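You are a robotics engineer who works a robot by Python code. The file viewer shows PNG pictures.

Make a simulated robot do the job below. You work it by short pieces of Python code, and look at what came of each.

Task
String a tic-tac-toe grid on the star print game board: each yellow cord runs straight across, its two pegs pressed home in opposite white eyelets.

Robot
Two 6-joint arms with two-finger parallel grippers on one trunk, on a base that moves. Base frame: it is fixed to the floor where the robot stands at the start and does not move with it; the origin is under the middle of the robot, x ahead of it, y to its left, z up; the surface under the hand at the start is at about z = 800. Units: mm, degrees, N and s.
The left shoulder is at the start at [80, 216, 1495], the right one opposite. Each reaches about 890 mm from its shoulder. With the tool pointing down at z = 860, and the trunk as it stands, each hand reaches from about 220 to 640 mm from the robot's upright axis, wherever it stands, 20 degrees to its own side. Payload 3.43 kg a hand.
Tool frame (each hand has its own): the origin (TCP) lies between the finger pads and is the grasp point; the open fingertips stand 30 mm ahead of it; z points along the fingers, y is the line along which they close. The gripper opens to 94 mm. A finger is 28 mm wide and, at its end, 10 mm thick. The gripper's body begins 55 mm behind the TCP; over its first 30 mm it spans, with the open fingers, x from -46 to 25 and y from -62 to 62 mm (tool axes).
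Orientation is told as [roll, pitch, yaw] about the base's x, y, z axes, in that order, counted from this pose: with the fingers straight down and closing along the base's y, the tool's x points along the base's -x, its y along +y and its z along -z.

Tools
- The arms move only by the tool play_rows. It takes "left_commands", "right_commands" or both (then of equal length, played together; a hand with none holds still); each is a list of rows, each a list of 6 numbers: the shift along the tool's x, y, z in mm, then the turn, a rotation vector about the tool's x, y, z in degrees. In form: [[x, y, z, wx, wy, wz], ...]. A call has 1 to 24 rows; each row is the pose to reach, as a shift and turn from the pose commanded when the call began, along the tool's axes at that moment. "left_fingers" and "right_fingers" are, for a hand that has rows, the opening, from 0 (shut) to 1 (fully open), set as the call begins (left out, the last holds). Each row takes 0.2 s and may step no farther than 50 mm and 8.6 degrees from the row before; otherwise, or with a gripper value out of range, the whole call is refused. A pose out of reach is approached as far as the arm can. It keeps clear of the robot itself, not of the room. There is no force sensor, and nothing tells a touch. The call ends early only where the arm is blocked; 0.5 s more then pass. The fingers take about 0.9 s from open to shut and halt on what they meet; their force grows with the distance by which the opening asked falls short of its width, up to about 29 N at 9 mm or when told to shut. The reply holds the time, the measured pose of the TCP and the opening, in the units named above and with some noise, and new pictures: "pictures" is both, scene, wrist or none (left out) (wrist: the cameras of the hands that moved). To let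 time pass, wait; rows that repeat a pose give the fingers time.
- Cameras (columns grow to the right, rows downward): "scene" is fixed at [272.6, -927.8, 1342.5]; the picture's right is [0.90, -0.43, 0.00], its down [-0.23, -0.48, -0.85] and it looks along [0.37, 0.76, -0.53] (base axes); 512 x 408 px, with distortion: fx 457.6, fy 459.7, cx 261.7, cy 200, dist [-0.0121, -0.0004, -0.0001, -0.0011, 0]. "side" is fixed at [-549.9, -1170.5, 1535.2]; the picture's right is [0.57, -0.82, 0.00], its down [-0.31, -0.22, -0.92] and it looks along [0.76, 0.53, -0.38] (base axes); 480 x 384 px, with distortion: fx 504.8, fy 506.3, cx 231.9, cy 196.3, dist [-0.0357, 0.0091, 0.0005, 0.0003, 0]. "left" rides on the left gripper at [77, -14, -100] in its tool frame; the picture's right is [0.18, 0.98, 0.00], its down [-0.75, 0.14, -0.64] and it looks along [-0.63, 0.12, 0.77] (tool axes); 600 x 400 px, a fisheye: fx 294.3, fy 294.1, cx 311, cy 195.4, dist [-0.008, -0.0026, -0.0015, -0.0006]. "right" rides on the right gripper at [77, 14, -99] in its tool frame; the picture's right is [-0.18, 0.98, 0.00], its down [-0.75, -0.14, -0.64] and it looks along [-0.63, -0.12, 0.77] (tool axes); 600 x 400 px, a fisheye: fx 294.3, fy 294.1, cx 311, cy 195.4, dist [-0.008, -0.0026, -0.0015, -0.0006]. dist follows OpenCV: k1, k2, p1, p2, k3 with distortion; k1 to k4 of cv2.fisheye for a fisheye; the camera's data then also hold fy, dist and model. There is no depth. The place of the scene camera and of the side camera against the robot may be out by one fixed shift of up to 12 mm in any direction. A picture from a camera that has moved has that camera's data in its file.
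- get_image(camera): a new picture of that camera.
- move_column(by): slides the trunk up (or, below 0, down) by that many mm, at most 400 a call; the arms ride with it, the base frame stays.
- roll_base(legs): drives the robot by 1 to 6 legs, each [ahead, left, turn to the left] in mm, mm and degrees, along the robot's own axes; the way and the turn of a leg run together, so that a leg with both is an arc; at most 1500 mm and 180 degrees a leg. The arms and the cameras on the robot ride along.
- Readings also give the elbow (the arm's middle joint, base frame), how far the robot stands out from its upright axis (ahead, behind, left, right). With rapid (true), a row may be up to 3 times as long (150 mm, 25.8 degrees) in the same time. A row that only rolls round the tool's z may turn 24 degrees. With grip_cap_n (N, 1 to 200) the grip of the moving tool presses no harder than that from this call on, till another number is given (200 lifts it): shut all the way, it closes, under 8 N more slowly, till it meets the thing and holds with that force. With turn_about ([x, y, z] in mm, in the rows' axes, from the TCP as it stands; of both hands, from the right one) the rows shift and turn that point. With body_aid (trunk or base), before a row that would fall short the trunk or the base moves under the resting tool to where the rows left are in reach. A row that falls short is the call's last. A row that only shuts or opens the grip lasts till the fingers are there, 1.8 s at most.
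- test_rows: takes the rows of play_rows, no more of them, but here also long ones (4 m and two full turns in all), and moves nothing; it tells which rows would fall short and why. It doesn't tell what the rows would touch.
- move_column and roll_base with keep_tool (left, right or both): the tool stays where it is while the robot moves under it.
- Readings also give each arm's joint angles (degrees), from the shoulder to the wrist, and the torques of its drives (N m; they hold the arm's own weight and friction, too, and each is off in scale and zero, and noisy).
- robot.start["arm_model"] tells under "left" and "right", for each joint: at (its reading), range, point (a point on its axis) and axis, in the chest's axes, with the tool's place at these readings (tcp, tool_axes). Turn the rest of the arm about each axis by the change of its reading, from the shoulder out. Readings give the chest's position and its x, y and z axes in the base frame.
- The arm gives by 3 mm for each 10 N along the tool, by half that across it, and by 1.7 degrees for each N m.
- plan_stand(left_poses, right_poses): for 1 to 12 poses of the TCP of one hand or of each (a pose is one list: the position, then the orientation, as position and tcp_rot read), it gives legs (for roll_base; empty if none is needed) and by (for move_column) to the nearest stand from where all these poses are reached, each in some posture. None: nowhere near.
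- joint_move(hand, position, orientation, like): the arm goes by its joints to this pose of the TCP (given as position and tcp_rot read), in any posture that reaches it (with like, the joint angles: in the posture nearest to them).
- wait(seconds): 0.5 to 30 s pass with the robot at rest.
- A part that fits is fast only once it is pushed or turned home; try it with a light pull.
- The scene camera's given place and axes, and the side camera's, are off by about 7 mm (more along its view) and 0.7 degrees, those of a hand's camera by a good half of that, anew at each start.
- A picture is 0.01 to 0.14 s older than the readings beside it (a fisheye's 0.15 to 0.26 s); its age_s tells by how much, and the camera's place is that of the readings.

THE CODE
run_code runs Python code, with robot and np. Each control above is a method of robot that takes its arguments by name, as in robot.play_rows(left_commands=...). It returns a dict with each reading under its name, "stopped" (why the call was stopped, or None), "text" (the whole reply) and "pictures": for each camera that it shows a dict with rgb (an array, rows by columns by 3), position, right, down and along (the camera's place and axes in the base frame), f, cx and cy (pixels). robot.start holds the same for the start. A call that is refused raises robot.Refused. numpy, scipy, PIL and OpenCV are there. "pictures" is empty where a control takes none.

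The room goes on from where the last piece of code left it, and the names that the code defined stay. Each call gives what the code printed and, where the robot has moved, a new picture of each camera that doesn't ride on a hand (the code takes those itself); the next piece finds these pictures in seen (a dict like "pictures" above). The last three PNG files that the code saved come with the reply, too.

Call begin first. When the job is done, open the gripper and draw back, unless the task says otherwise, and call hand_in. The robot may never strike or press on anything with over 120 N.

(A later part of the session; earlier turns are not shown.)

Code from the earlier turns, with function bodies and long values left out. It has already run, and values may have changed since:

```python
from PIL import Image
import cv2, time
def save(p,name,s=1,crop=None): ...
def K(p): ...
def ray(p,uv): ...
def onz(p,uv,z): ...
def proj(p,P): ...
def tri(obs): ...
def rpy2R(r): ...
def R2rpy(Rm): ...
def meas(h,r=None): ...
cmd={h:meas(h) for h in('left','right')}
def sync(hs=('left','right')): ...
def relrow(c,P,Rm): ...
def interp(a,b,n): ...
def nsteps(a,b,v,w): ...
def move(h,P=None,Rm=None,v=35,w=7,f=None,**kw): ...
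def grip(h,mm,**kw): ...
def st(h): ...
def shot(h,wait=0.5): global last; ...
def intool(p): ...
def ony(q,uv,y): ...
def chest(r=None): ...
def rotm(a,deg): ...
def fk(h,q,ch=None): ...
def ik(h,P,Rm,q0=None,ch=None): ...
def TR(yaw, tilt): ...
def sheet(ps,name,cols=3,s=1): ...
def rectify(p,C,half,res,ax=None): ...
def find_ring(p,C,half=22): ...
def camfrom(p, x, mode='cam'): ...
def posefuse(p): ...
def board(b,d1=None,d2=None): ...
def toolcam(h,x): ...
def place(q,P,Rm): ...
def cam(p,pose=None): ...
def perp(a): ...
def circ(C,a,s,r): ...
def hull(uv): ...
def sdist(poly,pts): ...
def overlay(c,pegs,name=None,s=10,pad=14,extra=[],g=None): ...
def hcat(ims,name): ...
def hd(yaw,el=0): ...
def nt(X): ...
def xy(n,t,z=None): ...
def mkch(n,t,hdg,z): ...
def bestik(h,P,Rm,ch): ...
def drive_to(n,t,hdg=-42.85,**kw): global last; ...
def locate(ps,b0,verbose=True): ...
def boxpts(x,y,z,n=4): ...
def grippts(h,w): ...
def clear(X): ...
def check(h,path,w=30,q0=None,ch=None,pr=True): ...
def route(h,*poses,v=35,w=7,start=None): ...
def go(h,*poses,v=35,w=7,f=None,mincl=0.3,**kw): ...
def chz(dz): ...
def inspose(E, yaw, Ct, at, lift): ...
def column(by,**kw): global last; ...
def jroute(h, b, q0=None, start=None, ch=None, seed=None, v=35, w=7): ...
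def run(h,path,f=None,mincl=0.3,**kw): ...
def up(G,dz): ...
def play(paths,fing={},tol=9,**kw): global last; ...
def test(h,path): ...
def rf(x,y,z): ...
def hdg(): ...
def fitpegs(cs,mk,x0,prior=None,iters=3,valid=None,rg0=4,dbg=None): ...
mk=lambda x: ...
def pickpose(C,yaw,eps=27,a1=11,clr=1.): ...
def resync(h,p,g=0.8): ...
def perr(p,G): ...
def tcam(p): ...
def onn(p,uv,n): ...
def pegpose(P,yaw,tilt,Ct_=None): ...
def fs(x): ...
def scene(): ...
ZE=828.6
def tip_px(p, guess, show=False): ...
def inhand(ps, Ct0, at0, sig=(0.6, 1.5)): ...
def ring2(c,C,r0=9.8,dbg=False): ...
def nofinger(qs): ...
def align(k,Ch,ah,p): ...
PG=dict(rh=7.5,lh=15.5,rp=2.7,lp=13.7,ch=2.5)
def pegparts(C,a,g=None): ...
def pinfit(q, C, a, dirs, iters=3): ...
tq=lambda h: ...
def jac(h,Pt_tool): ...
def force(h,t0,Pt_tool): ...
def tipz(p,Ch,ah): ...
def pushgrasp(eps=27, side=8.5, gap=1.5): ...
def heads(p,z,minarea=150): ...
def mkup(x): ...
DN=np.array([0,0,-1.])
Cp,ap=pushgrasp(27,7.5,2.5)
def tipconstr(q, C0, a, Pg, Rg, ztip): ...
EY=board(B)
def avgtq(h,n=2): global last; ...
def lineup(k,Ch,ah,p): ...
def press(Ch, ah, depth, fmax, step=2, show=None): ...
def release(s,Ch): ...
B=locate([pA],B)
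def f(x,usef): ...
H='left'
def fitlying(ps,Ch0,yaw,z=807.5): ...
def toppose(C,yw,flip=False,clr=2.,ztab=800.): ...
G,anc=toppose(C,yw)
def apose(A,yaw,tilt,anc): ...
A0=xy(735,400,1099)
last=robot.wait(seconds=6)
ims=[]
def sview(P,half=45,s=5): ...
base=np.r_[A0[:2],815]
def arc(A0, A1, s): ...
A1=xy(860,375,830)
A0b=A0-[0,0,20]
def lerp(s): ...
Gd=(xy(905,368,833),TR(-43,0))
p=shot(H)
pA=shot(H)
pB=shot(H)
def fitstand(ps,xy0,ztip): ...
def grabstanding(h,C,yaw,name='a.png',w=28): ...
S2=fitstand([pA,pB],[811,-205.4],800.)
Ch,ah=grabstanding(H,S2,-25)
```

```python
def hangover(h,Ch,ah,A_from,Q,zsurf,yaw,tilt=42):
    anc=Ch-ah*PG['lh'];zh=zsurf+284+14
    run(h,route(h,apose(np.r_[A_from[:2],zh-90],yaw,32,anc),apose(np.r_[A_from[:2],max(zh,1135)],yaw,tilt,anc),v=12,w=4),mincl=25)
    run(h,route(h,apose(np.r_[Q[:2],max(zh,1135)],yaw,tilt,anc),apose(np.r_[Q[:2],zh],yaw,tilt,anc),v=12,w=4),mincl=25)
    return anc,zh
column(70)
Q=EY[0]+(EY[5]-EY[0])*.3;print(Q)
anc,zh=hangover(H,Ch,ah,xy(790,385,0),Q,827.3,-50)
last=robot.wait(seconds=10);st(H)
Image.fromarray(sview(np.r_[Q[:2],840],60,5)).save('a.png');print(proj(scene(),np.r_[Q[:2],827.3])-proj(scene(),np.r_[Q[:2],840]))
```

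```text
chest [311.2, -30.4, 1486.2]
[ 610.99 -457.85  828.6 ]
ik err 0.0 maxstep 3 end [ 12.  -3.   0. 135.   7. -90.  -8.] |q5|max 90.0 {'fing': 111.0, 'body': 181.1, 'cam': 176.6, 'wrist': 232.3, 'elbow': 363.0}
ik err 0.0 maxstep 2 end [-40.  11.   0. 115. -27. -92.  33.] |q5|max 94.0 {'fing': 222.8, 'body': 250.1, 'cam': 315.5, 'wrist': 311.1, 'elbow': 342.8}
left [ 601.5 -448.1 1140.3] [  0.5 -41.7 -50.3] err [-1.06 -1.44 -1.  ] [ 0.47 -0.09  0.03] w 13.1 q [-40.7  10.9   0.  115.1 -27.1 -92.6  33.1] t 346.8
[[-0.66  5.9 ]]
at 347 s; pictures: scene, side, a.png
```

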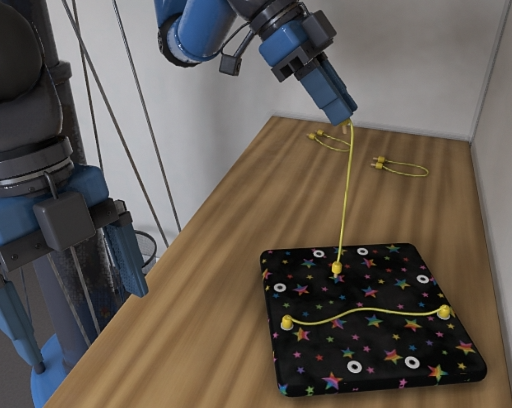

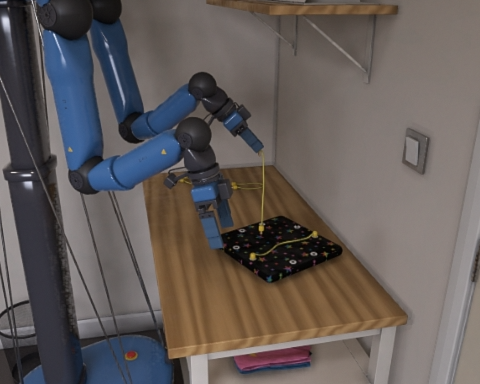

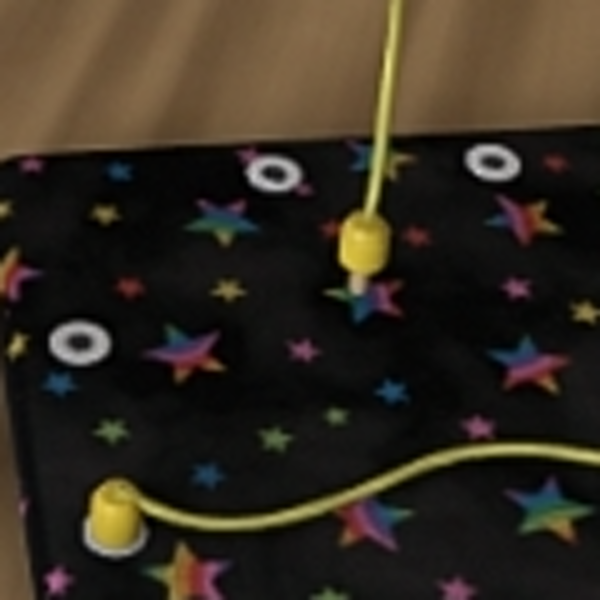

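```python
def swing(Q,z,n=4):
    global last
    out=[]
    for i in range(n):
        sc=scene();u=proj(sc,np.r_[Q[:2],z])[0].round().astype(int);im=sc['rgb'].astype(np.float32)
        Y=((im[...,1]-im[...,2]-.3*im[...,0]>18)&(im[...,0]>im[...,1]*1.05)).astype(np.uint8);m=cv2.morphologyEx(Y,cv2.MORPH_OPEN,np.ones((6,6),np.uint8))
        k,l,s,cen=cv2.connectedComponentsWithStats(m);cen=cen[1:];j=np.argmin(np.linalg.norm(cen-u,axis=1));out.append(cen[j]);last=robot.wait(seconds=.6)
    return np.array(out)
print(swing(Q,862,5).T)
```

```text
[[337.04 337.07 337.04 337.1  337.04]
 [268.62 268.57 268.62 268.73 268.62]]
at 350 s; pictures: scene, side
```

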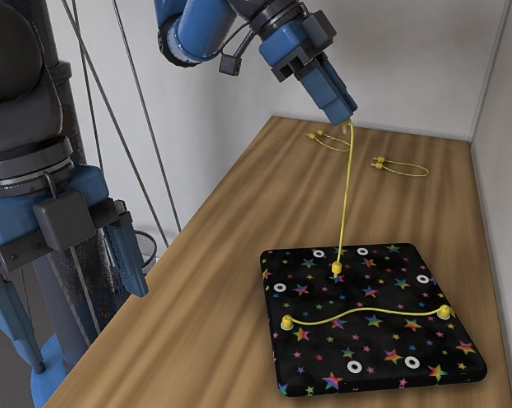

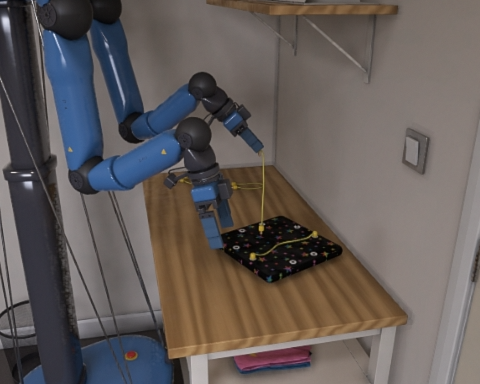

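```python
ims=[]
move(H,cmd[H][0]+[0,0,-30],v=2);ims.append(sview(np.r_[Q[:2],840],60,4))
run(H,route(H,apose([640,-440,1060],-42,38,anc),apose([690,-425,1000],-30,32,anc),apose([735,-440,950],-20,27,anc),v=6,w=3));ims.append(sview(np.r_[Q[:2],840],60,4))
column(-80,keep_tool='left')
EY=board(B);EY[:,2]=ZE
run(H,route(H,inspose(EY[5]+[0,25,0],-10,Ch,ah,55),inspose(EY[5],-10,Ch,ah,PG['lp']+12),v=6,w=3),mincl=8);p=shot(H);resync(H,p,.6);ims.append(sview(np.r_[Q[:2],840],60,4))
r_=pinfit(tcam(p),Ch,ah,[ah,[0,1,0]]);print(r_);print(align(5,r_[0],ah,p))
hcat(ims,'a.png');overlay(tcam(p),[(Ch,ah)],'b.png',pad=30,s=7);save(p,'c.png',2)
```

```text
ik err 0.0 maxstep 2 end [-24.  16.   0.  81. -22. -82.  56.] |q5|max 88.0 {'fing': 108.6, 'body': 162.1, 'cam': 175.3, 'wrist': 220.6, 'elbow': 271.1}
chest [310.7, -32.4, 1408.5]
ik err 0.0 maxstep 3 end [-24.  35.   0.  50. -25. -75.  70.] |q5|max 94.0 {'fing': 28.4, 'body': 76.8, 'cam': 95.1, 'wrist': 136.2, 'elbow': 211.2}
(array([ 7.6 , -0.2 , 35.57]), array([0.57, 0.54]), np.float64(0.351945103109048), np.float64(-0.06752999467711499), 66)
ring (array([ 767.63, -514.98,  828.6 ]), np.float64(9.63), np.float64(0.12), 53) tip [ 768.69 -514.83  839.77] axis [-0.  0. -1.]
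[ -1.06  -0.16 -11.17]
at 369 s; pictures: scene, side, a.png, b.png, c.png
```

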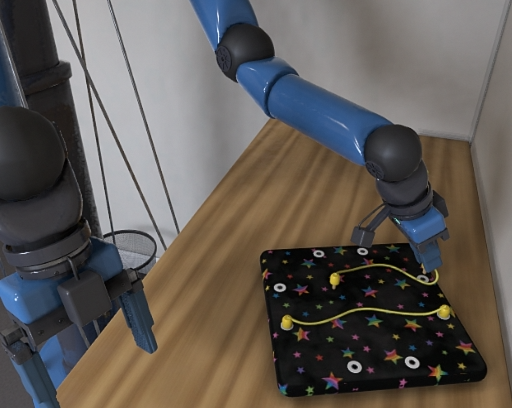

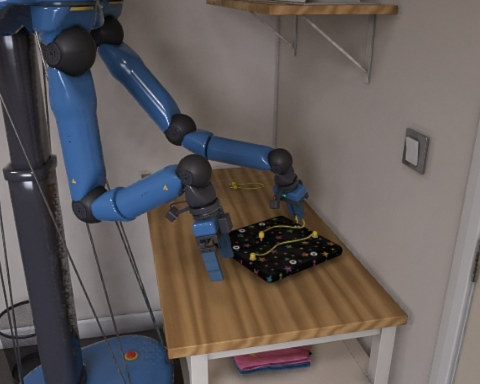

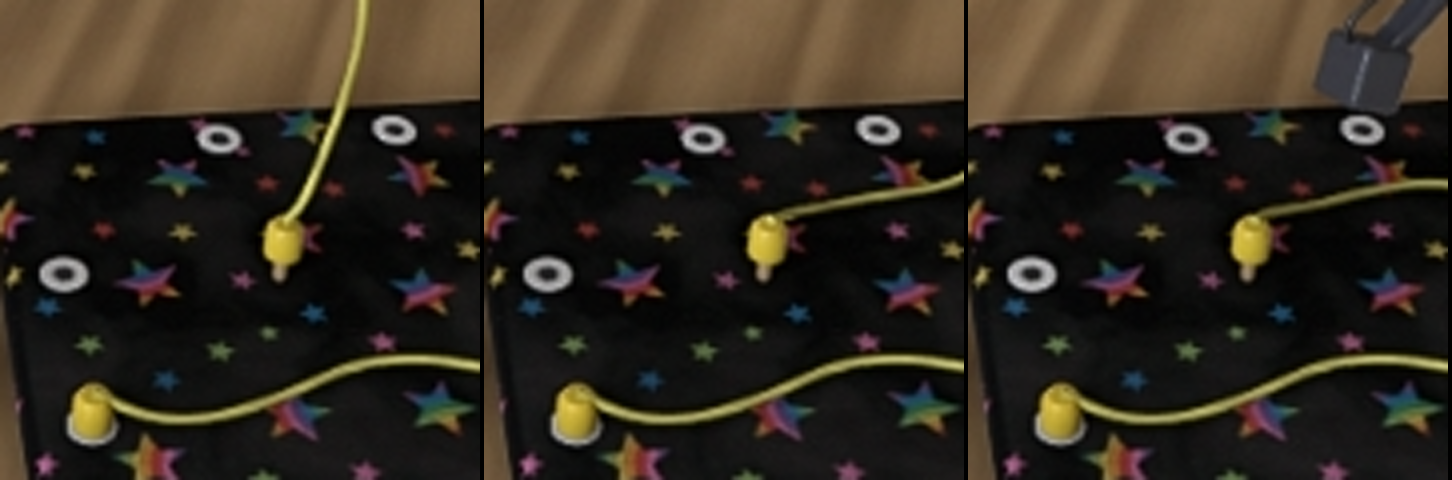

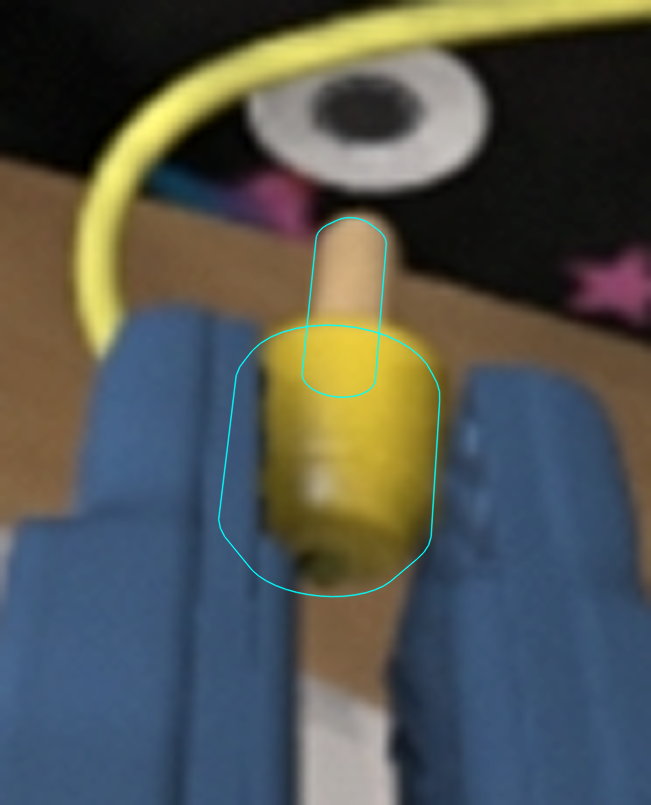

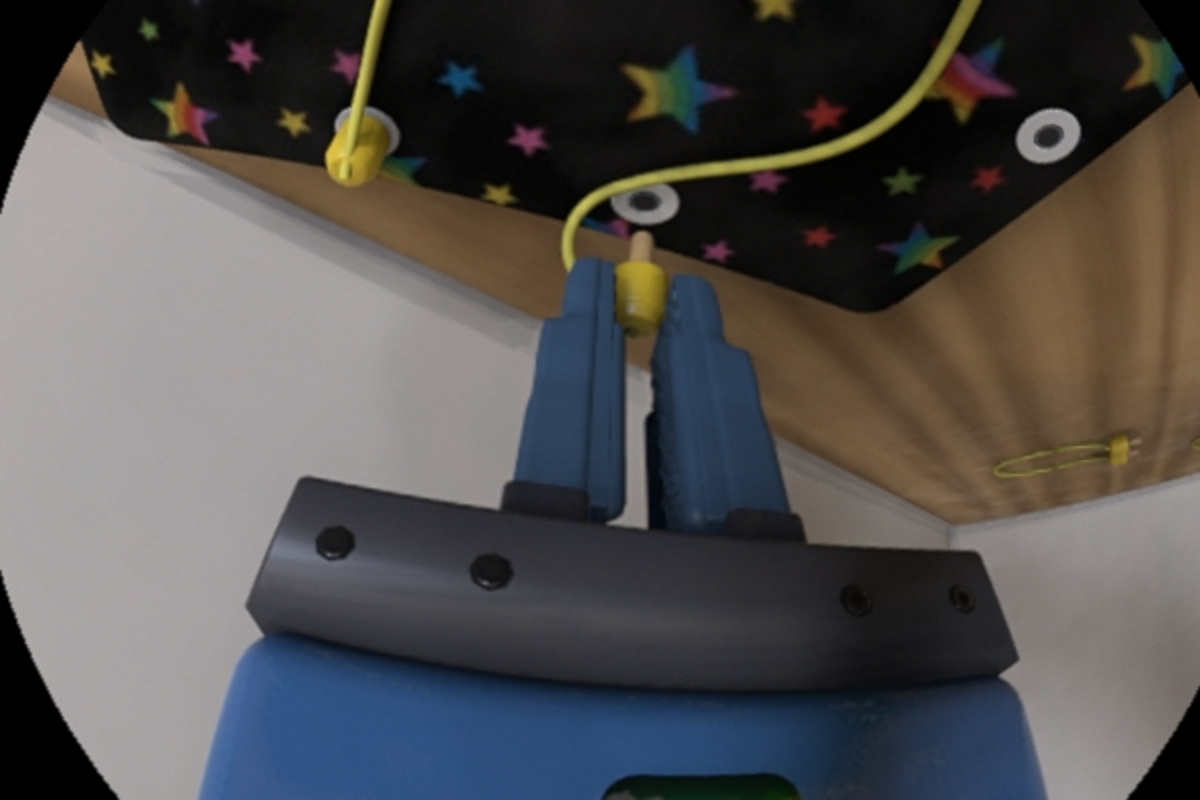

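```python
Ch=r_[0]
def lineup(h,k,Ch,ah,p):
    d=align(k,Ch,ah,p);move(h,cmd[h][0]+d+[0,0,5],v=4)
    p=shot(h);d=align(k,Ch,ah,p);move(h,cmd[h][0]+[d[0]*.7,d[1]*.7,(d[2]+5)*.6-2.5],v=2)
    p=shot(h);d=align(k,Ch,ah,p);print('left over',d)
    move(h,cmd[h][0]+[d[0]*.5,d[1]*.5,(d[2]+2.5)*.5-1],v=2)
    return p
def press(h,Ch,ah,depth,fmax,step=2,show=None):
    ims=[];pt=Ch+ah*8;t0=avgtq(h)
    for i in range(16):
        move(h,cmd[h][0]+[0,0,-step],v=1);p=shot(h);F,_=force(h,t0,pt);P,Rm=posefuse(p);s=P+Rm@Ch
        print('sh',s,'cmdz %.1f'%(cmd[h][0]+cmd[h][1]@Ch)[2],'F',F.round(1),last[h+'_width'])
        ims.append(overlay(tcam(p),[(Ch,ah)],pad=15,s=5))
        if F[2]>=fmax or (depth is not None and s[2]<=ZE+depth): break
        if s[2]>ZE+8.5 and F[2]>2.5:
            move(h,cmd[h][0]+np.r_[np.clip(F[:2]*.4,-.8,.8),0],v=1)
            if F[2]>8: print('BLOCKED at the mouth');break
    if show: hcat([ims[j] for j in sorted(set(np.linspace(0,len(ims)-1,5).round().astype(int)))],show)
    return p,F,s
def release(h,s,Ch):
    cz=(cmd[h][0]+cmd[h][1]@Ch)[2]
    move(h,cmd[h][0]+[0,0,s[2]-cz-.7],v=2);grip(h,22)
    move(h,cmd[h][0]+[0,0,28],v=6);p=shot(h);resync(h,p,.5);return p
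p=lineup(H,5,Ch,ah,p);p=shot(H);overlay(tcam(p),[(Ch,ah)],'b.png',pad=40,s=7)
Image.fromarray(sview(EY[5],40,8)).save('a.png')
```

```text
ring (array([ 767.63, -514.98,  828.6 ]), np.float64(9.63), np.float64(0.12), 53) tip [ 768.69 -514.83  839.77] axis [-0.  0. -1.]
ring (array([ 766.57, -515.03,  828.6 ]), np.float64(9.59), np.float64(0.14), 44) tip [ 767.2  -514.5   833.36] axis [-0.  0. -1.]
ring (array([ 766.9 , -514.82,  828.6 ]), np.float64(9.62), np.float64(0.11), 42) tip [ 766.9  -514.74  831.15] axis [-0.  0. -1.]
left over [-0.   -0.08 -2.55]
at 373 s; pictures: scene, side, b.png, a.png
```

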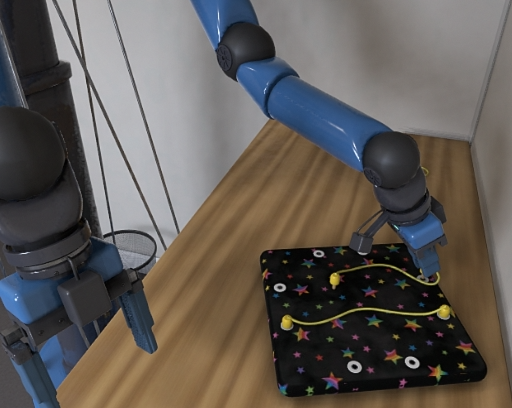

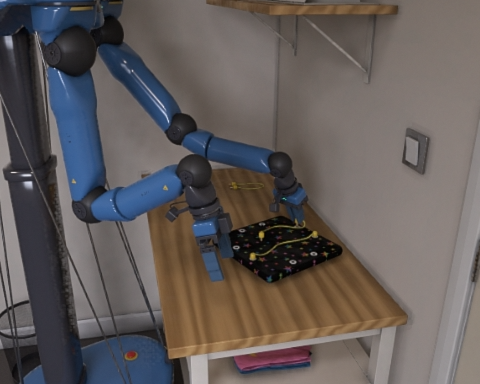

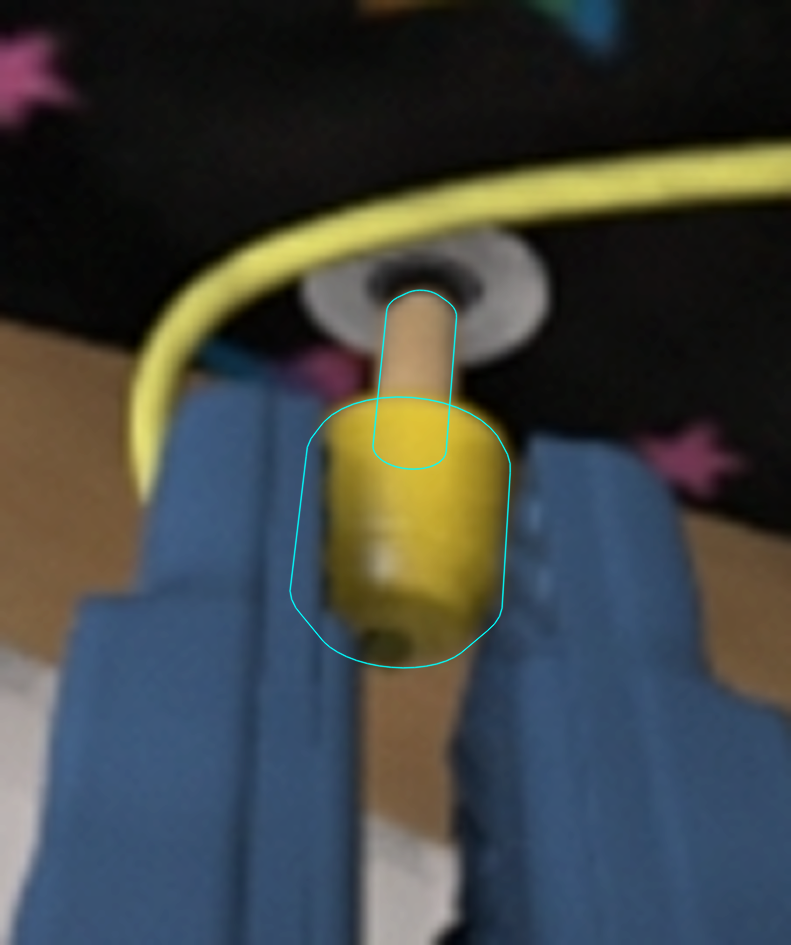

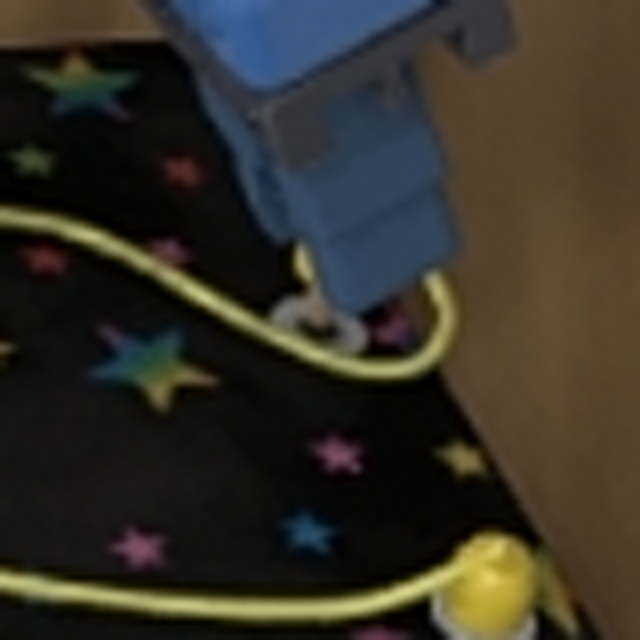

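```python
p,F,s=press(H,Ch,ah,None,11.5,show='a.png')
```

```text
sh [ 766.9  -514.58  842.5 ] cmdz 842.0 F [-0.3  0.1  0.6] 13.1
sh [ 767.25 -514.68  839.83] cmdz 840.0 F [0.3 0.5 0.8] 13.1
sh [ 767.2  -515.22  838.84] cmdz 838.0 F [-0.   0.7  0. ] 13.1
sh [ 767.04 -515.77  836.63] cmdz 836.0 F [-0.1  0.8  3. ] 13.3
sh [ 767.03 -515.6   835.03] cmdz 834.0 F [0.9 0.3 2.5] 13.3
sh [ 767.76 -515.54  833.02] cmdz 832.0 F [1.2 0.7 4.4] 13.3
sh [ 767.07 -515.13  832.36] cmdz 830.0 F [0.6 1.  6.6] 13.3
sh [ 767.09 -515.54  830.07] cmdz 828.0 F [1.  1.5 6.4] 13.3
sh [ 767.59 -514.92  829.19] cmdz 826.0 F [0.7 1.8 7.7] 13.3
sh [ 768.04 -515.16  829.15] cmdz 824.0 F [ 1.8  2.3 11.7] 13.3
at 385 s; pictures: scene, side, a.png
```

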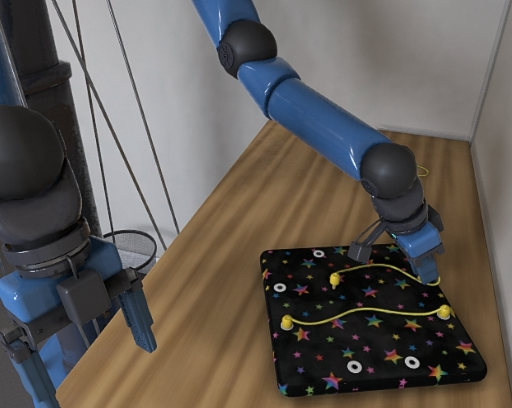

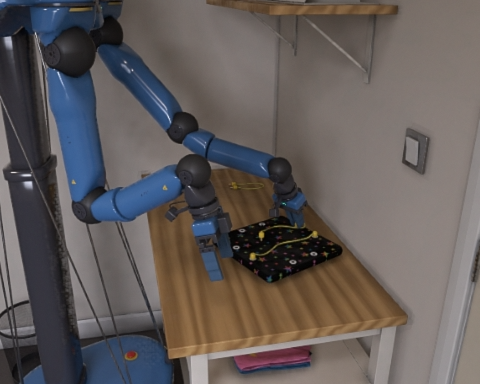

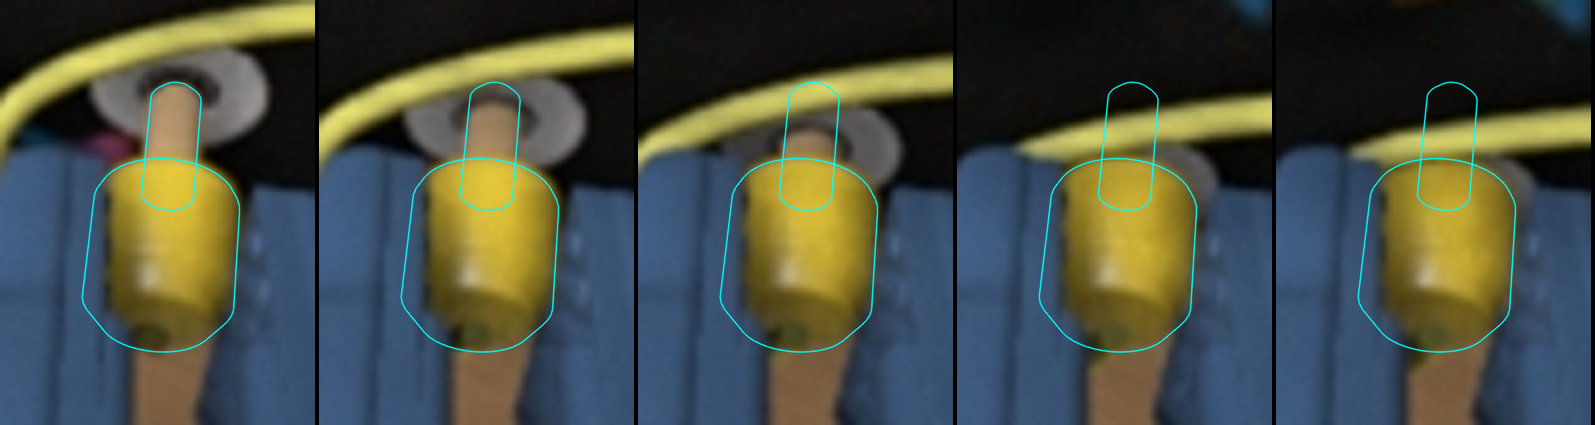

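```python
p=release(H,s,Ch);overlay(cam(p),[(np.r_[s[:2],ZE],DN)],'c.png',pad=22,s=8)
Q2=onz(scene(),[[333.5,285]],827.3)[0];print(Q2)
run(H,route(H,up(cmd[H],30),(np.r_[Q2[:2],935],TR(-90,8)),v=25),f=30,mincl=15);pA=shot(H);resync(H,pA,.5)
run(H,route(H,(np.r_[Q2[:2]-hd(-10)[:2]*20,920],TR(-10,20)),v=30),mincl=25);pB=shot(H);resync(H,pB,.5)
print(heads(pA,848),heads(pB,848));save(pA,'a.png',1.5);save(pB,'b.png',1.5);st(H)
```

```text
[ 625.6  -464.82  827.3 ]
ik err 0.0 maxstep 7 end [-27.  22.   0.  84.   2. -98. -11.] |q5|max 98.0 {'fing': 46.0, 'body': 78.4, 'cam': 112.8, 'wrist': 137.7, 'elbow': 219.7}
ik err 0.0 maxstep 7 end [-37.  22.   0.  80. -20. -97.  76.] |q5|max 98.0 {'fing': 59.7, 'body': 135.8, 'cam': 142.5, 'wrist': 187.9, 'elbow': 213.4}
[(array([ 619.62, -470.95,  848.  ]), np.int32(557)), (array([ 520.24, -499.12,  848.  ]), np.int32(276)), (array([ 756.08, -506.56,  848.  ]), np.int32(266))] [(array([ 619.99, -471.13,  848.  ]), np.int32(651))]
left [ 607.3 -462.5  918.7] [  0.3 -19.9 -10.1] err [ 0.85 -1.02 -0.77] [ 0.15  0.05 -0.01] w 30.3 q [-37.1  22.3   0.   79.  -19.9 -97.2  75.8] t 395.5
at 396 s; pictures: scene, side, c.png, a.png, b.png
```

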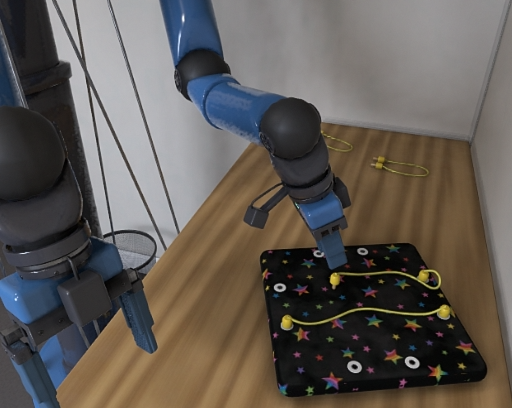

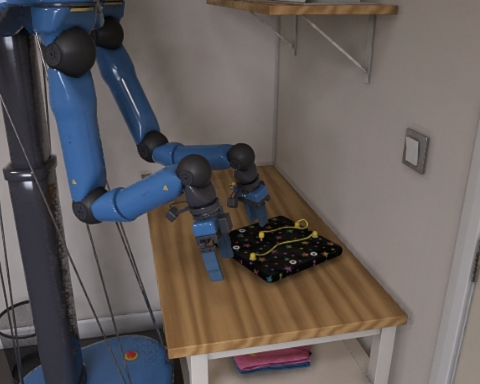

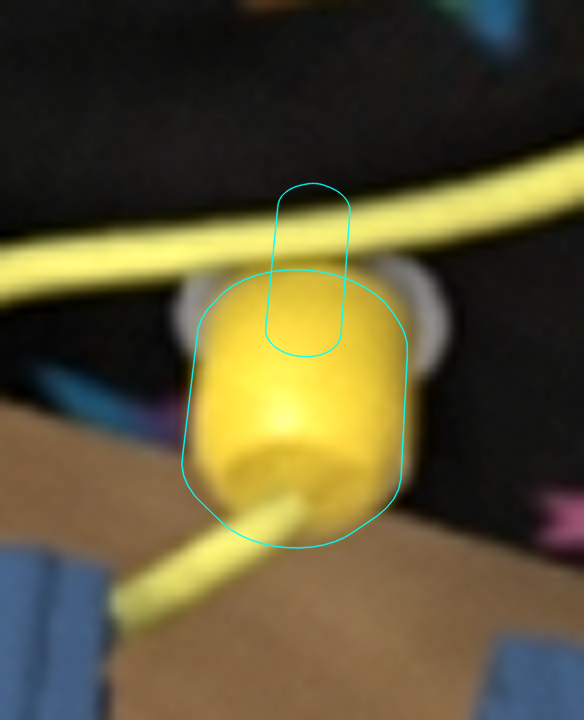

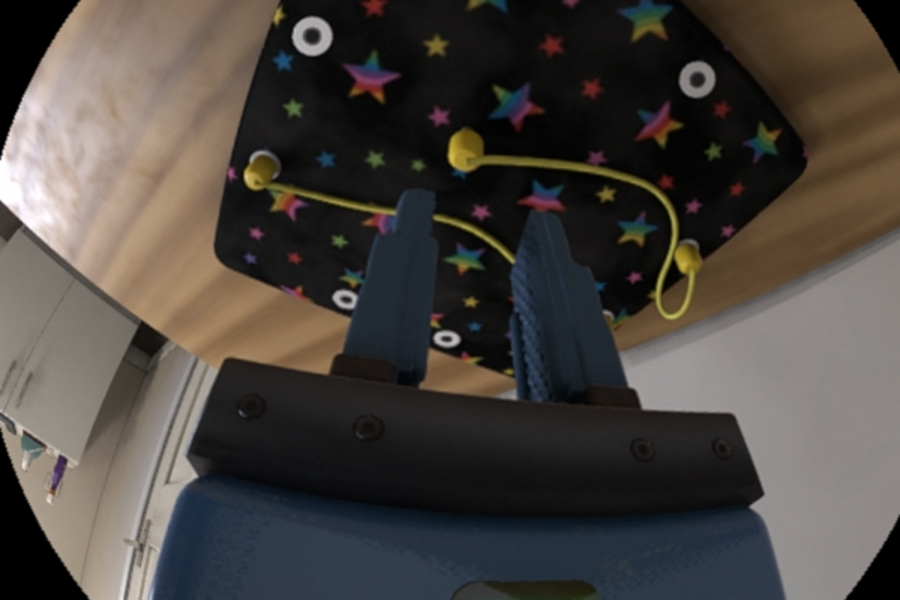

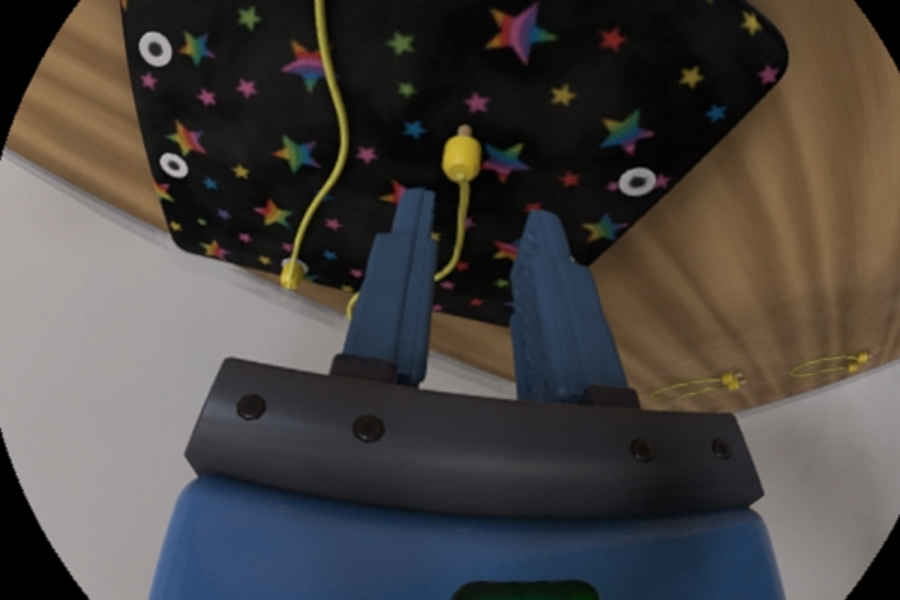

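```python
S2=fitstand([pA,pB],[619.8,-471],827.3)
Ch,ah=grabstanding(H,S2,-15)
run(H,route(H,inspose(EY[0],-30,Ch,ah,PG['lp']+12),v=8,w=3),mincl=8);p=shot(H);resync(H,p,.6)
r_=pinfit(tcam(p),Ch,ah,[ah,[0,1,0]]);print(r_);print(align(0,r_[0],ah,p));overlay(tcam(p),[(r_[0],ah)],'b.png',pad=30,s=7)
```

```text
standing [ 619.46 -470.97] 1.01 139
ik err 0.0 maxstep 3 end [-39.  21.   0.  76. -26. -90.  74.] |q5|max 97.0 {'fing': 44.1, 'body': 114.9, 'cam': 113.0, 'wrist': 166.0, 'elbow': 217.6}
standing [ 620.18 -471.41] 1.03 108
standing [ 621.6  -471.51] 0.82 126
offset in hand [-0.92  0.33  1.8 ]
width 13.6
(array([ 7.44,  0.29, 36.93]), array([-1.49,  0.29]), np.float64(0.4881687464747164), np.float64(0.3115195652951076), 65)
ik err 0.0 maxstep 1 end [-48.  11.   0.  88. -25. -89.  68.] |q5|max 89.0 {'fing': 30.1, 'body': 101.3, 'cam': 102.5, 'wrist': 152.6, 'elbow': 203.2}
(array([ 7.45,  0.31, 36.94]), array([0.01, 0.02]), np.float64(0.6301073350923772), np.float64(0.4524665081431848), 62)
ring (array([ 542.52, -432.48,  828.6 ]), np.float64(9.76), np.float64(0.1), 90) tip [ 545.2  -432.99  841.  ] axis [ 0.  0. -1.]
[ -2.68   0.51 -12.4 ]
at 405 s; pictures: scene, side, a.png, b.png
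```

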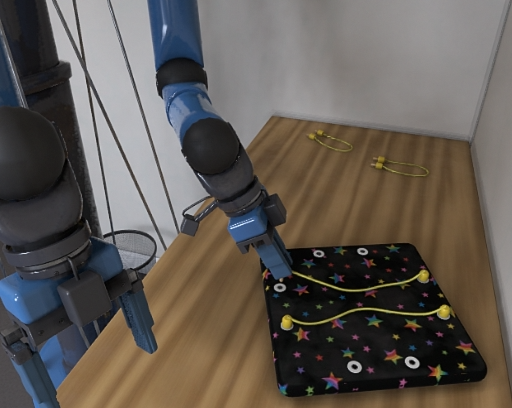

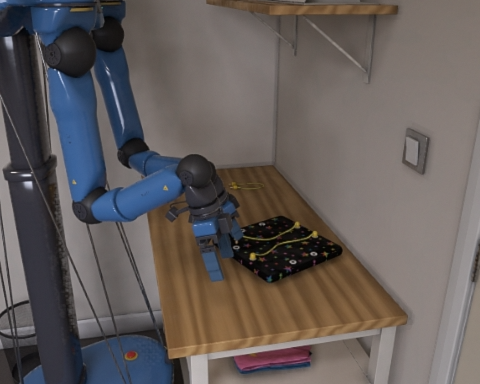

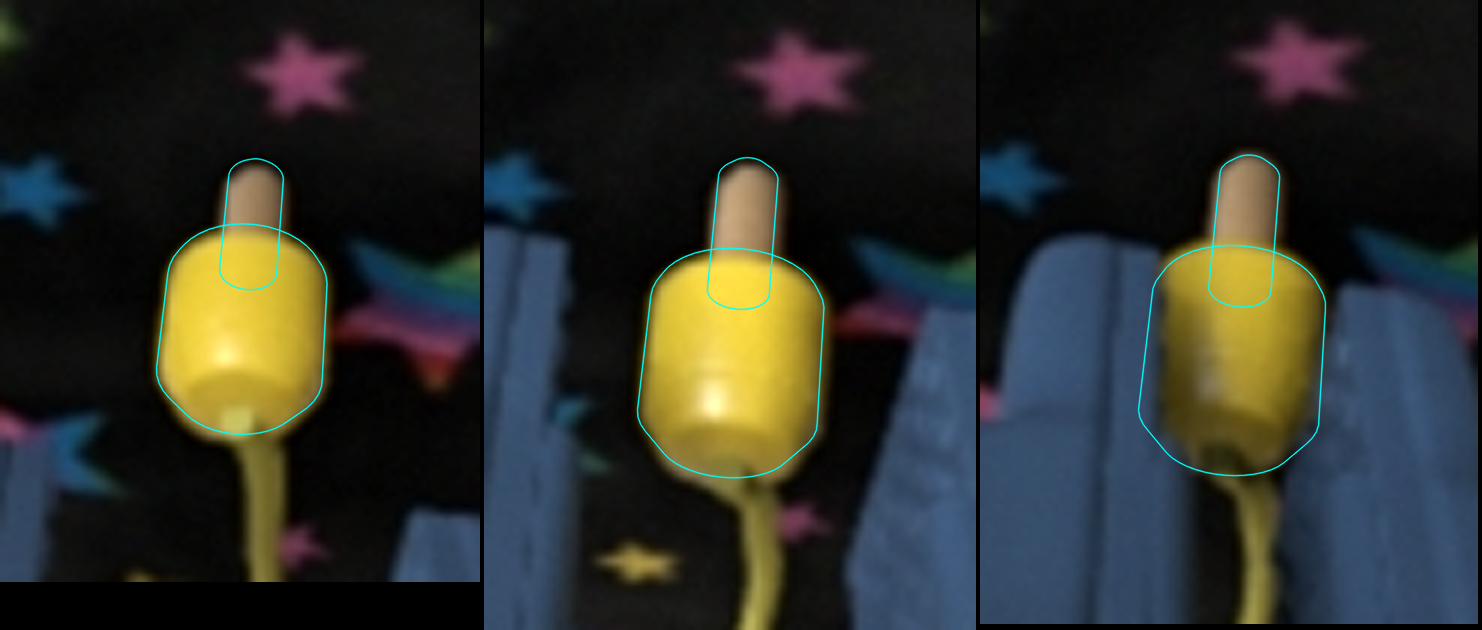

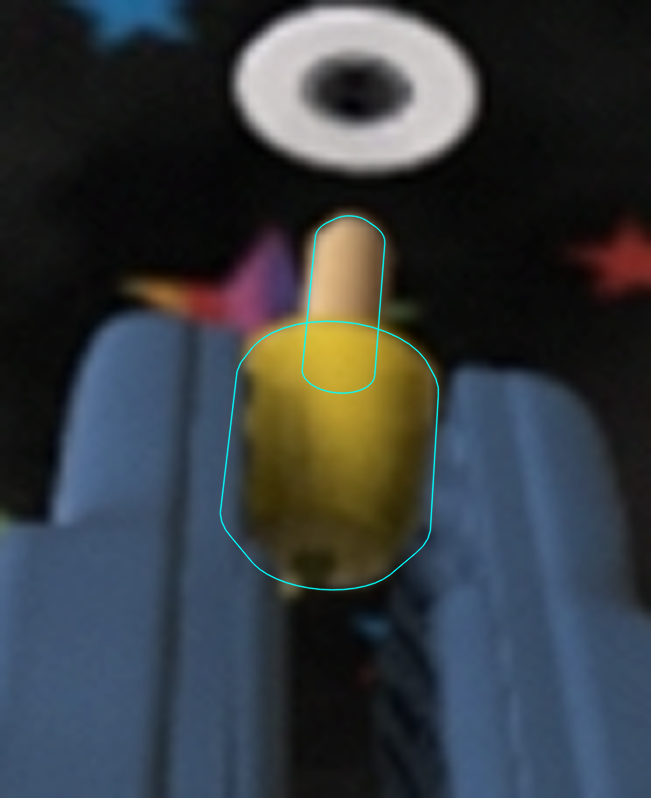

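```python
Ch=r_[0];p=lineup(H,0,Ch,ah,p);p,F,s=press(H,Ch,ah,None,11.5,show='a.png')
```

```text
ring (array([ 542.52, -432.48,  828.6 ]), np.float64(9.76), np.float64(0.1), 90) tip [ 545.2  -432.99  841.  ] axis [ 0.  0. -1.]
ring (array([ 542.02, -432.71,  828.6 ]), np.float64(9.75), np.float64(0.15), 80) tip [ 541.94 -433.4   832.64] axis [ 0. -0. -1.]
ring (array([ 542.84, -432.19,  828.6 ]), np.float64(9.83), np.float64(0.13), 79) tip [ 541.42 -431.59  832.23] axis [ 0. -0. -1.]
left over [ 1.42 -0.6  -3.63]
sh [ 542.04 -431.31  840.81] cmdz 841.6 F [ 0.  -0.5 -0.7] 13.5
sh [ 542.36 -432.51  840.1 ] cmdz 839.6 F [0.3 0.8 2. ] 13.0
sh [ 541.94 -431.42  838.7 ] cmdz 837.6 F [-0.1  0.4  1.5] 13.0
sh [ 541.84 -431.66  836.41] cmdz 835.6 F [0.1 0.6 3.5] 13.2
sh [ 543.3  -432.41  835.28] cmdz 833.6 F [0.4 0.8 3.2] 13.2
sh [ 542.8  -432.07  833.04] cmdz 831.6 F [0.7 0.5 4.6] 13.2
sh [ 541.42 -431.74  831.83] cmdz 829.6 F [1.1 0.7 5.2] 13.2
sh [ 542.3  -432.61  828.8 ] cmdz 827.6 F [1.1 0.4 5.4] 13.4
sh [ 542.62 -431.08  827.69] cmdz 825.6 F [0.9 0.6 6. ] 13.4
sh [ 542.69 -431.07  827.42] cmdz 823.6 F [1.2 0.4 9.6] 13.4
sh [ 543.29 -431.72  827.09] cmdz 821.6 F [ 1.8  2.2 14.4] 13.4
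at 421 s; pictures: scene, side, a.png
```

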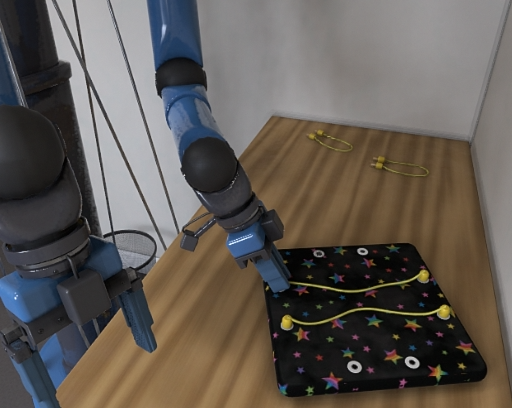

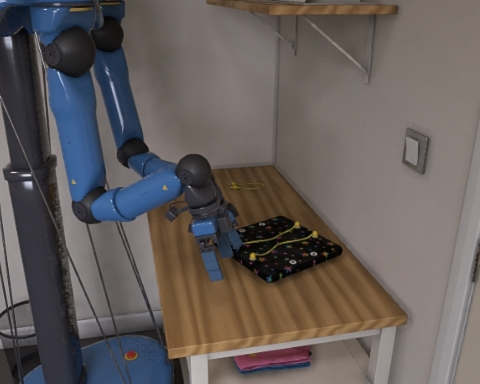

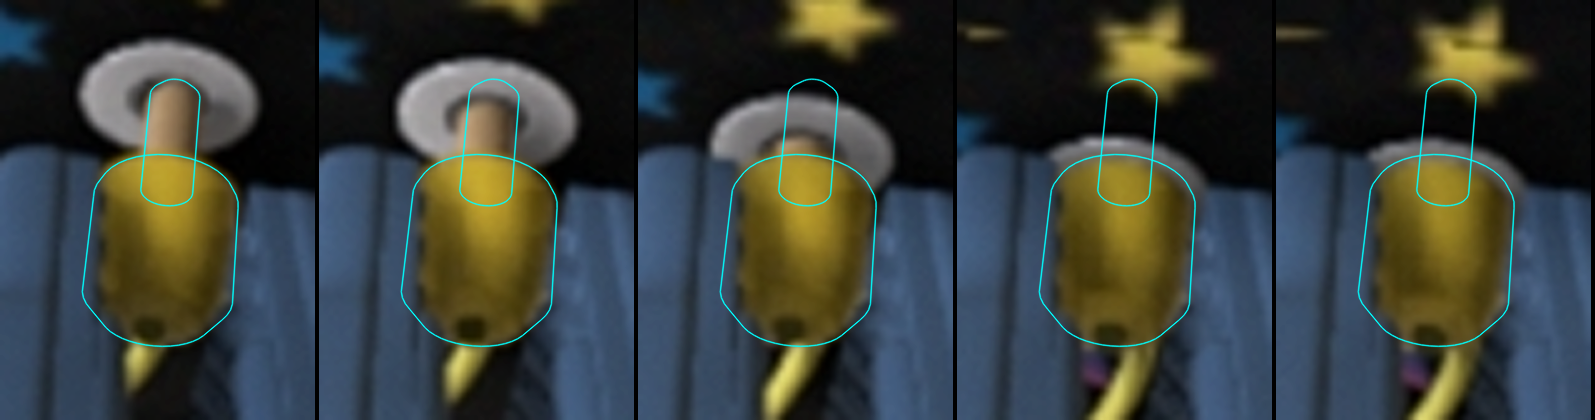

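```python
def seat(p,k):
    c=cam(p);o=ring2(c,np.r_[EY[k][:2],ZE])
    if o is None: print('no ring');return overlay(c,[(EY[k],DN)],pad=10,s=8)
    X=o[1];x,e,n=fitpegs([c],lambda x:(X+[0,0,x[0]],DN,dict(PG,lp=1.1,rp=1)),[0.],valid=nofinger([p]))
    print('peg',k,'ring',X[:2],o[4],'height %.2f'%x[0],round(e,2),n);return overlay(c,[(X,DN)],pad=10,s=8,g=dict(PG,lp=1.1,rp=1))
p=release(H,s,Ch);ims=[seat(p,0)]
run(H,route(H,up(cmd[H],25),inspose(EY[5],-20,Cp,ap,55),inspose(EY[5],-20,Cp,ap,30),v=25),mincl=15);p=shot(H);resync(H,p,.5);ims.append(seat(p,5))
hcat(ims,'a.png');save(p,'b.png',2)
```

```text
peg 0 ring [ 542.99 -433.45] 55 height 0.03 1.02 85
ik err 0.0 maxstep 5 end [-23.  32.   0.  57. -23. -74.  58.] |q5|max 94.0 {'fing': 33.7, 'body': 84.7, 'cam': 100.4, 'wrist': 143.2, 'elbow': 202.1}
peg 5 ring [ 767.63 -515.25] 50 height 0.09 0.92 81
at 428 s; pictures: scene, side, a.png, b.png
```

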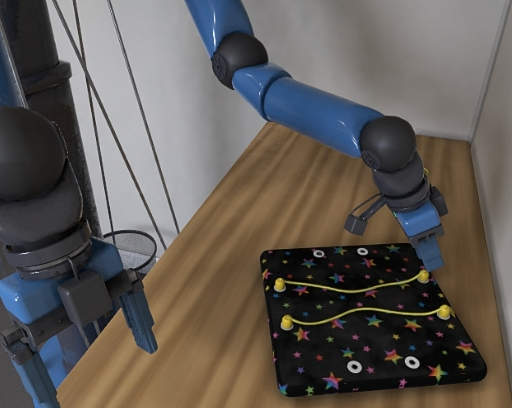

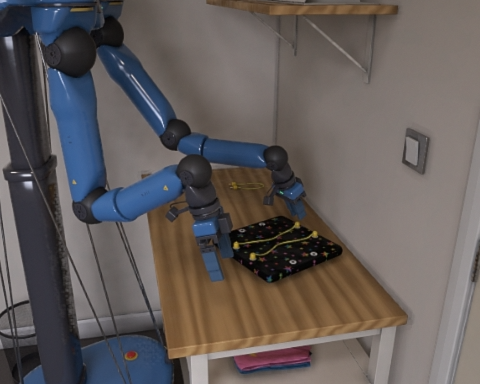

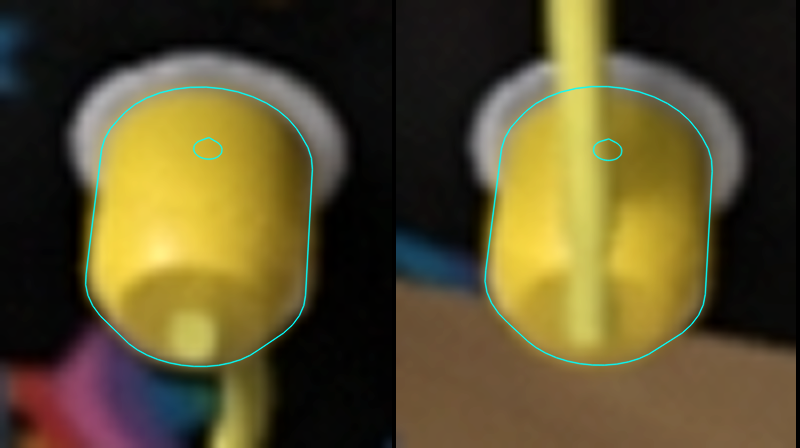

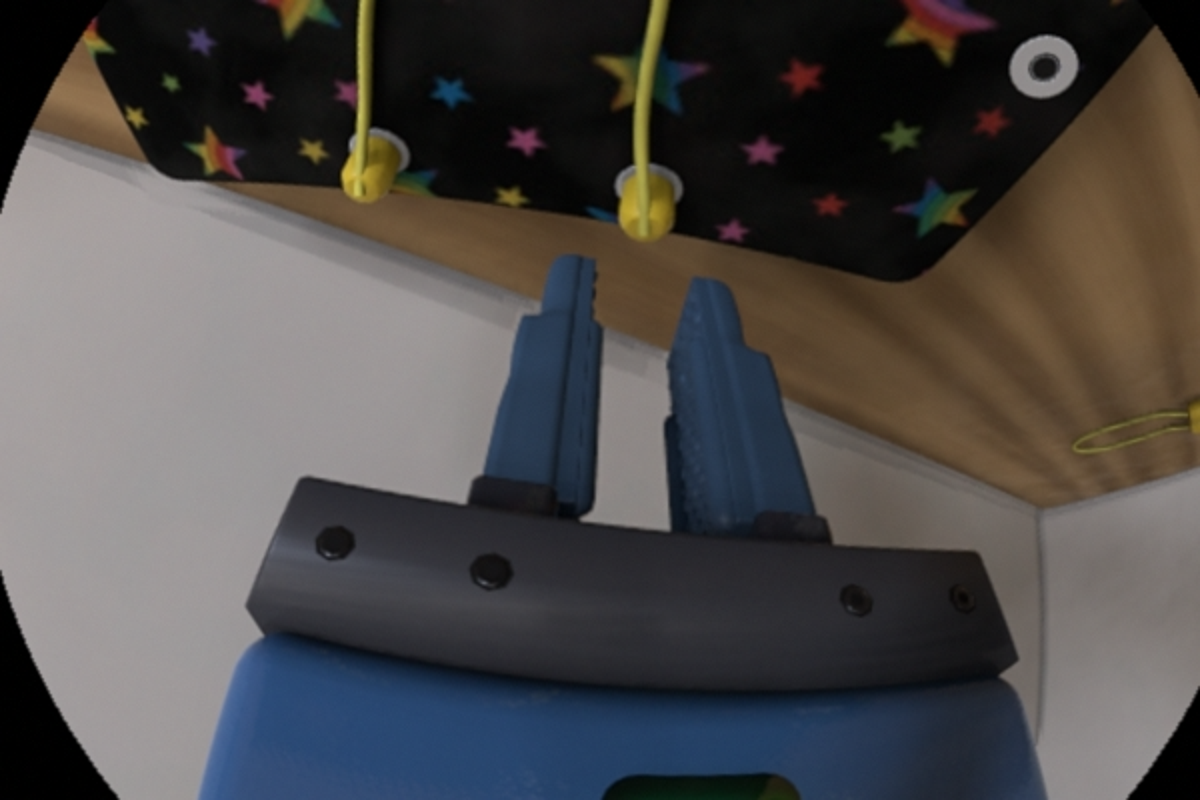

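```python
def toppick(h,head,yw,flip):
    C=np.r_[np.array(head[:2])+hd(yw)[:2]*7.7,807.5];G,anc=toppose(C,yw,flip)
    run(h,route(h,up(G,85),up(G,35),v=35),f=26,mincl=15);p=shot(h);resync(h,p,.6)
    C,yw=fitlying([p],C-hd(yw)*7.7,yw);i1=overlay(cam(p),[(C,hd(yw))],pad=35,s=5)
    if np.linalg.norm(C[:2]-hd(yw)[:2]*7.7-np.array(head[:2]))>5: Image.fromarray(i1).save('a.png');raise RuntimeError('peg elsewhere')
    G,anc=toppose(C,yw,flip)
    run(h,route(h,up(G,8),v=8));move(h,*G,v=3);grip(h,0);print('w',last[h+'_width'])
    move(h,*up(G,40),v=8);p=shot(h);print('w',last[h+'_width'])
    hcat([i1,overlay(tcam(p),[(anc+G[1].T@hd(yw)*PG['lh'],G[1].T@hd(yw))],pad=35,s=5)],'a.png');return anc
run(H,route(H,up(cmd[H],30),(xy(810,420,930),TR(-43,10)),v=35),mincl=25)
anc=toppick(H,[982.9,-129.7],137,True)
```

```text
ik err 0.0 maxstep 8 end [  13.   11.    0.  100.    1. -100.   -4.] |q5|max 100.0 {'fing': 63.7, 'body': 85.2, 'cam': 130.5, 'wrist': 143.7, 'elbow': 191.9}
ik err 0.0 maxstep 5 end [ 31.  21.   0.  74.  -0. -95. -22.] |q5|max 104.0 {'fing': 37.0, 'body': 122.0, 'cam': 151.4, 'wrist': 164.6, 'elbow': 195.8}
lying [ 976.48 -122.9   133.59] 1.08 100
ik err 0.0 maxstep 2 end [ 32.  21.   0.  69.   0. -90. -26.] |q5|max 95.0 {'fing': 10.0, 'body': 95.0, 'cam': 124.4, 'wrist': 144.6, 'elbow': 216.9}
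w 13.1
w 13.1
at 438 s; pictures: scene, side, a.png
```

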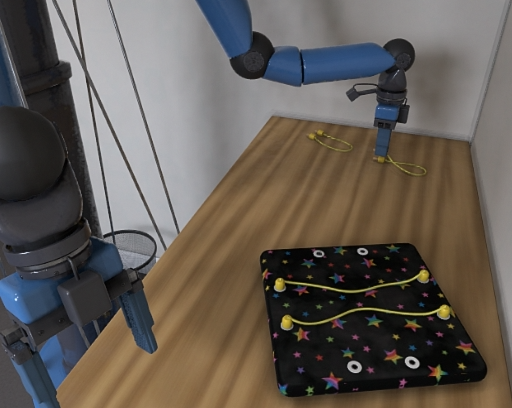

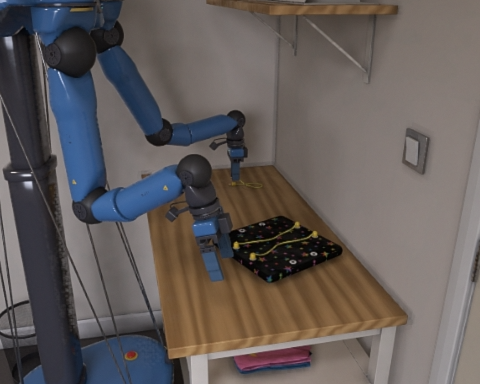

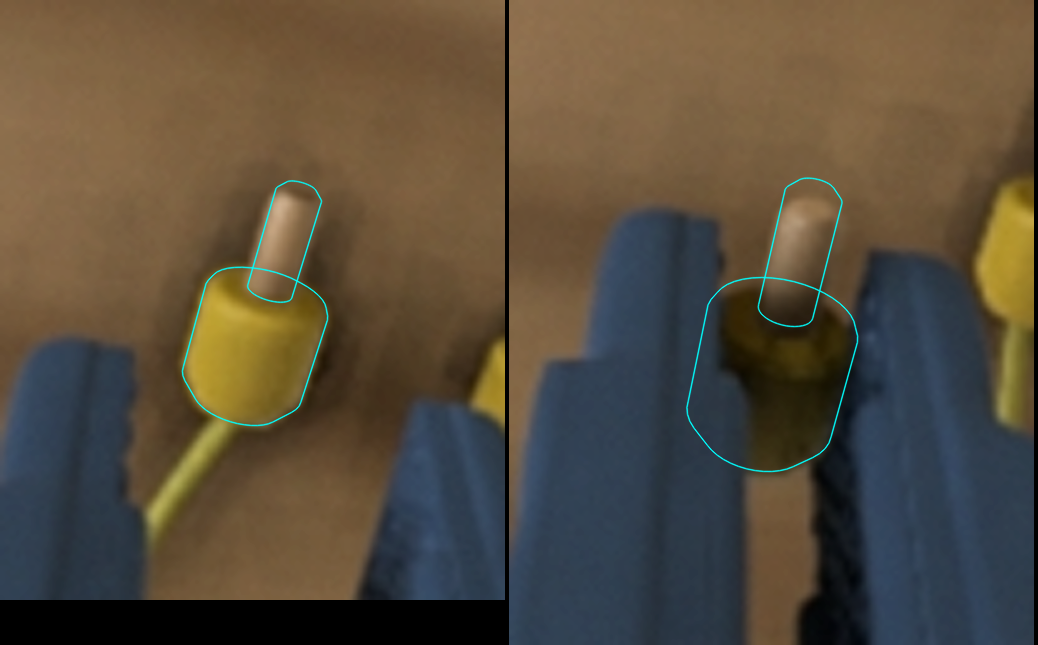

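```python
def trunkto(z,**kw):
    column(float(z-last['chest position'][2]),**kw)
trunkto(1484)
A0=xy(735,400,1097)
run(H,route(H,apose(xy(800,520,1000),-43,20,anc),apose(xy(780,470,1085),-43,42,anc),apose(A0,-43,45,anc),v=12,w=5),mincl=25)
last=robot.wait(seconds=10);print(swing(A0,835).T,proj(scene(),[np.r_[A0[:2],821]]))
Image.fromarray(sview(np.r_[A0[:2],815],50,6)).save('a.png')
```

```text
chest [310.5, -30.4, 1483.7]
ik err 0.0 maxstep 5 end [ 12. -20.   0. 139.   2. -74.  -3.] |q5|max 97.0 {'fing': 127.3, 'body': 176.7, 'cam': 238.6, 'wrist': 178.3, 'elbow': 266.0}
[[329.5  333.06 347.5  353.5 ]
 [180.5  186.06 188.   183.  ]] [[339.26 189.84]]
at 461 s; pictures: scene, side, a.png
```

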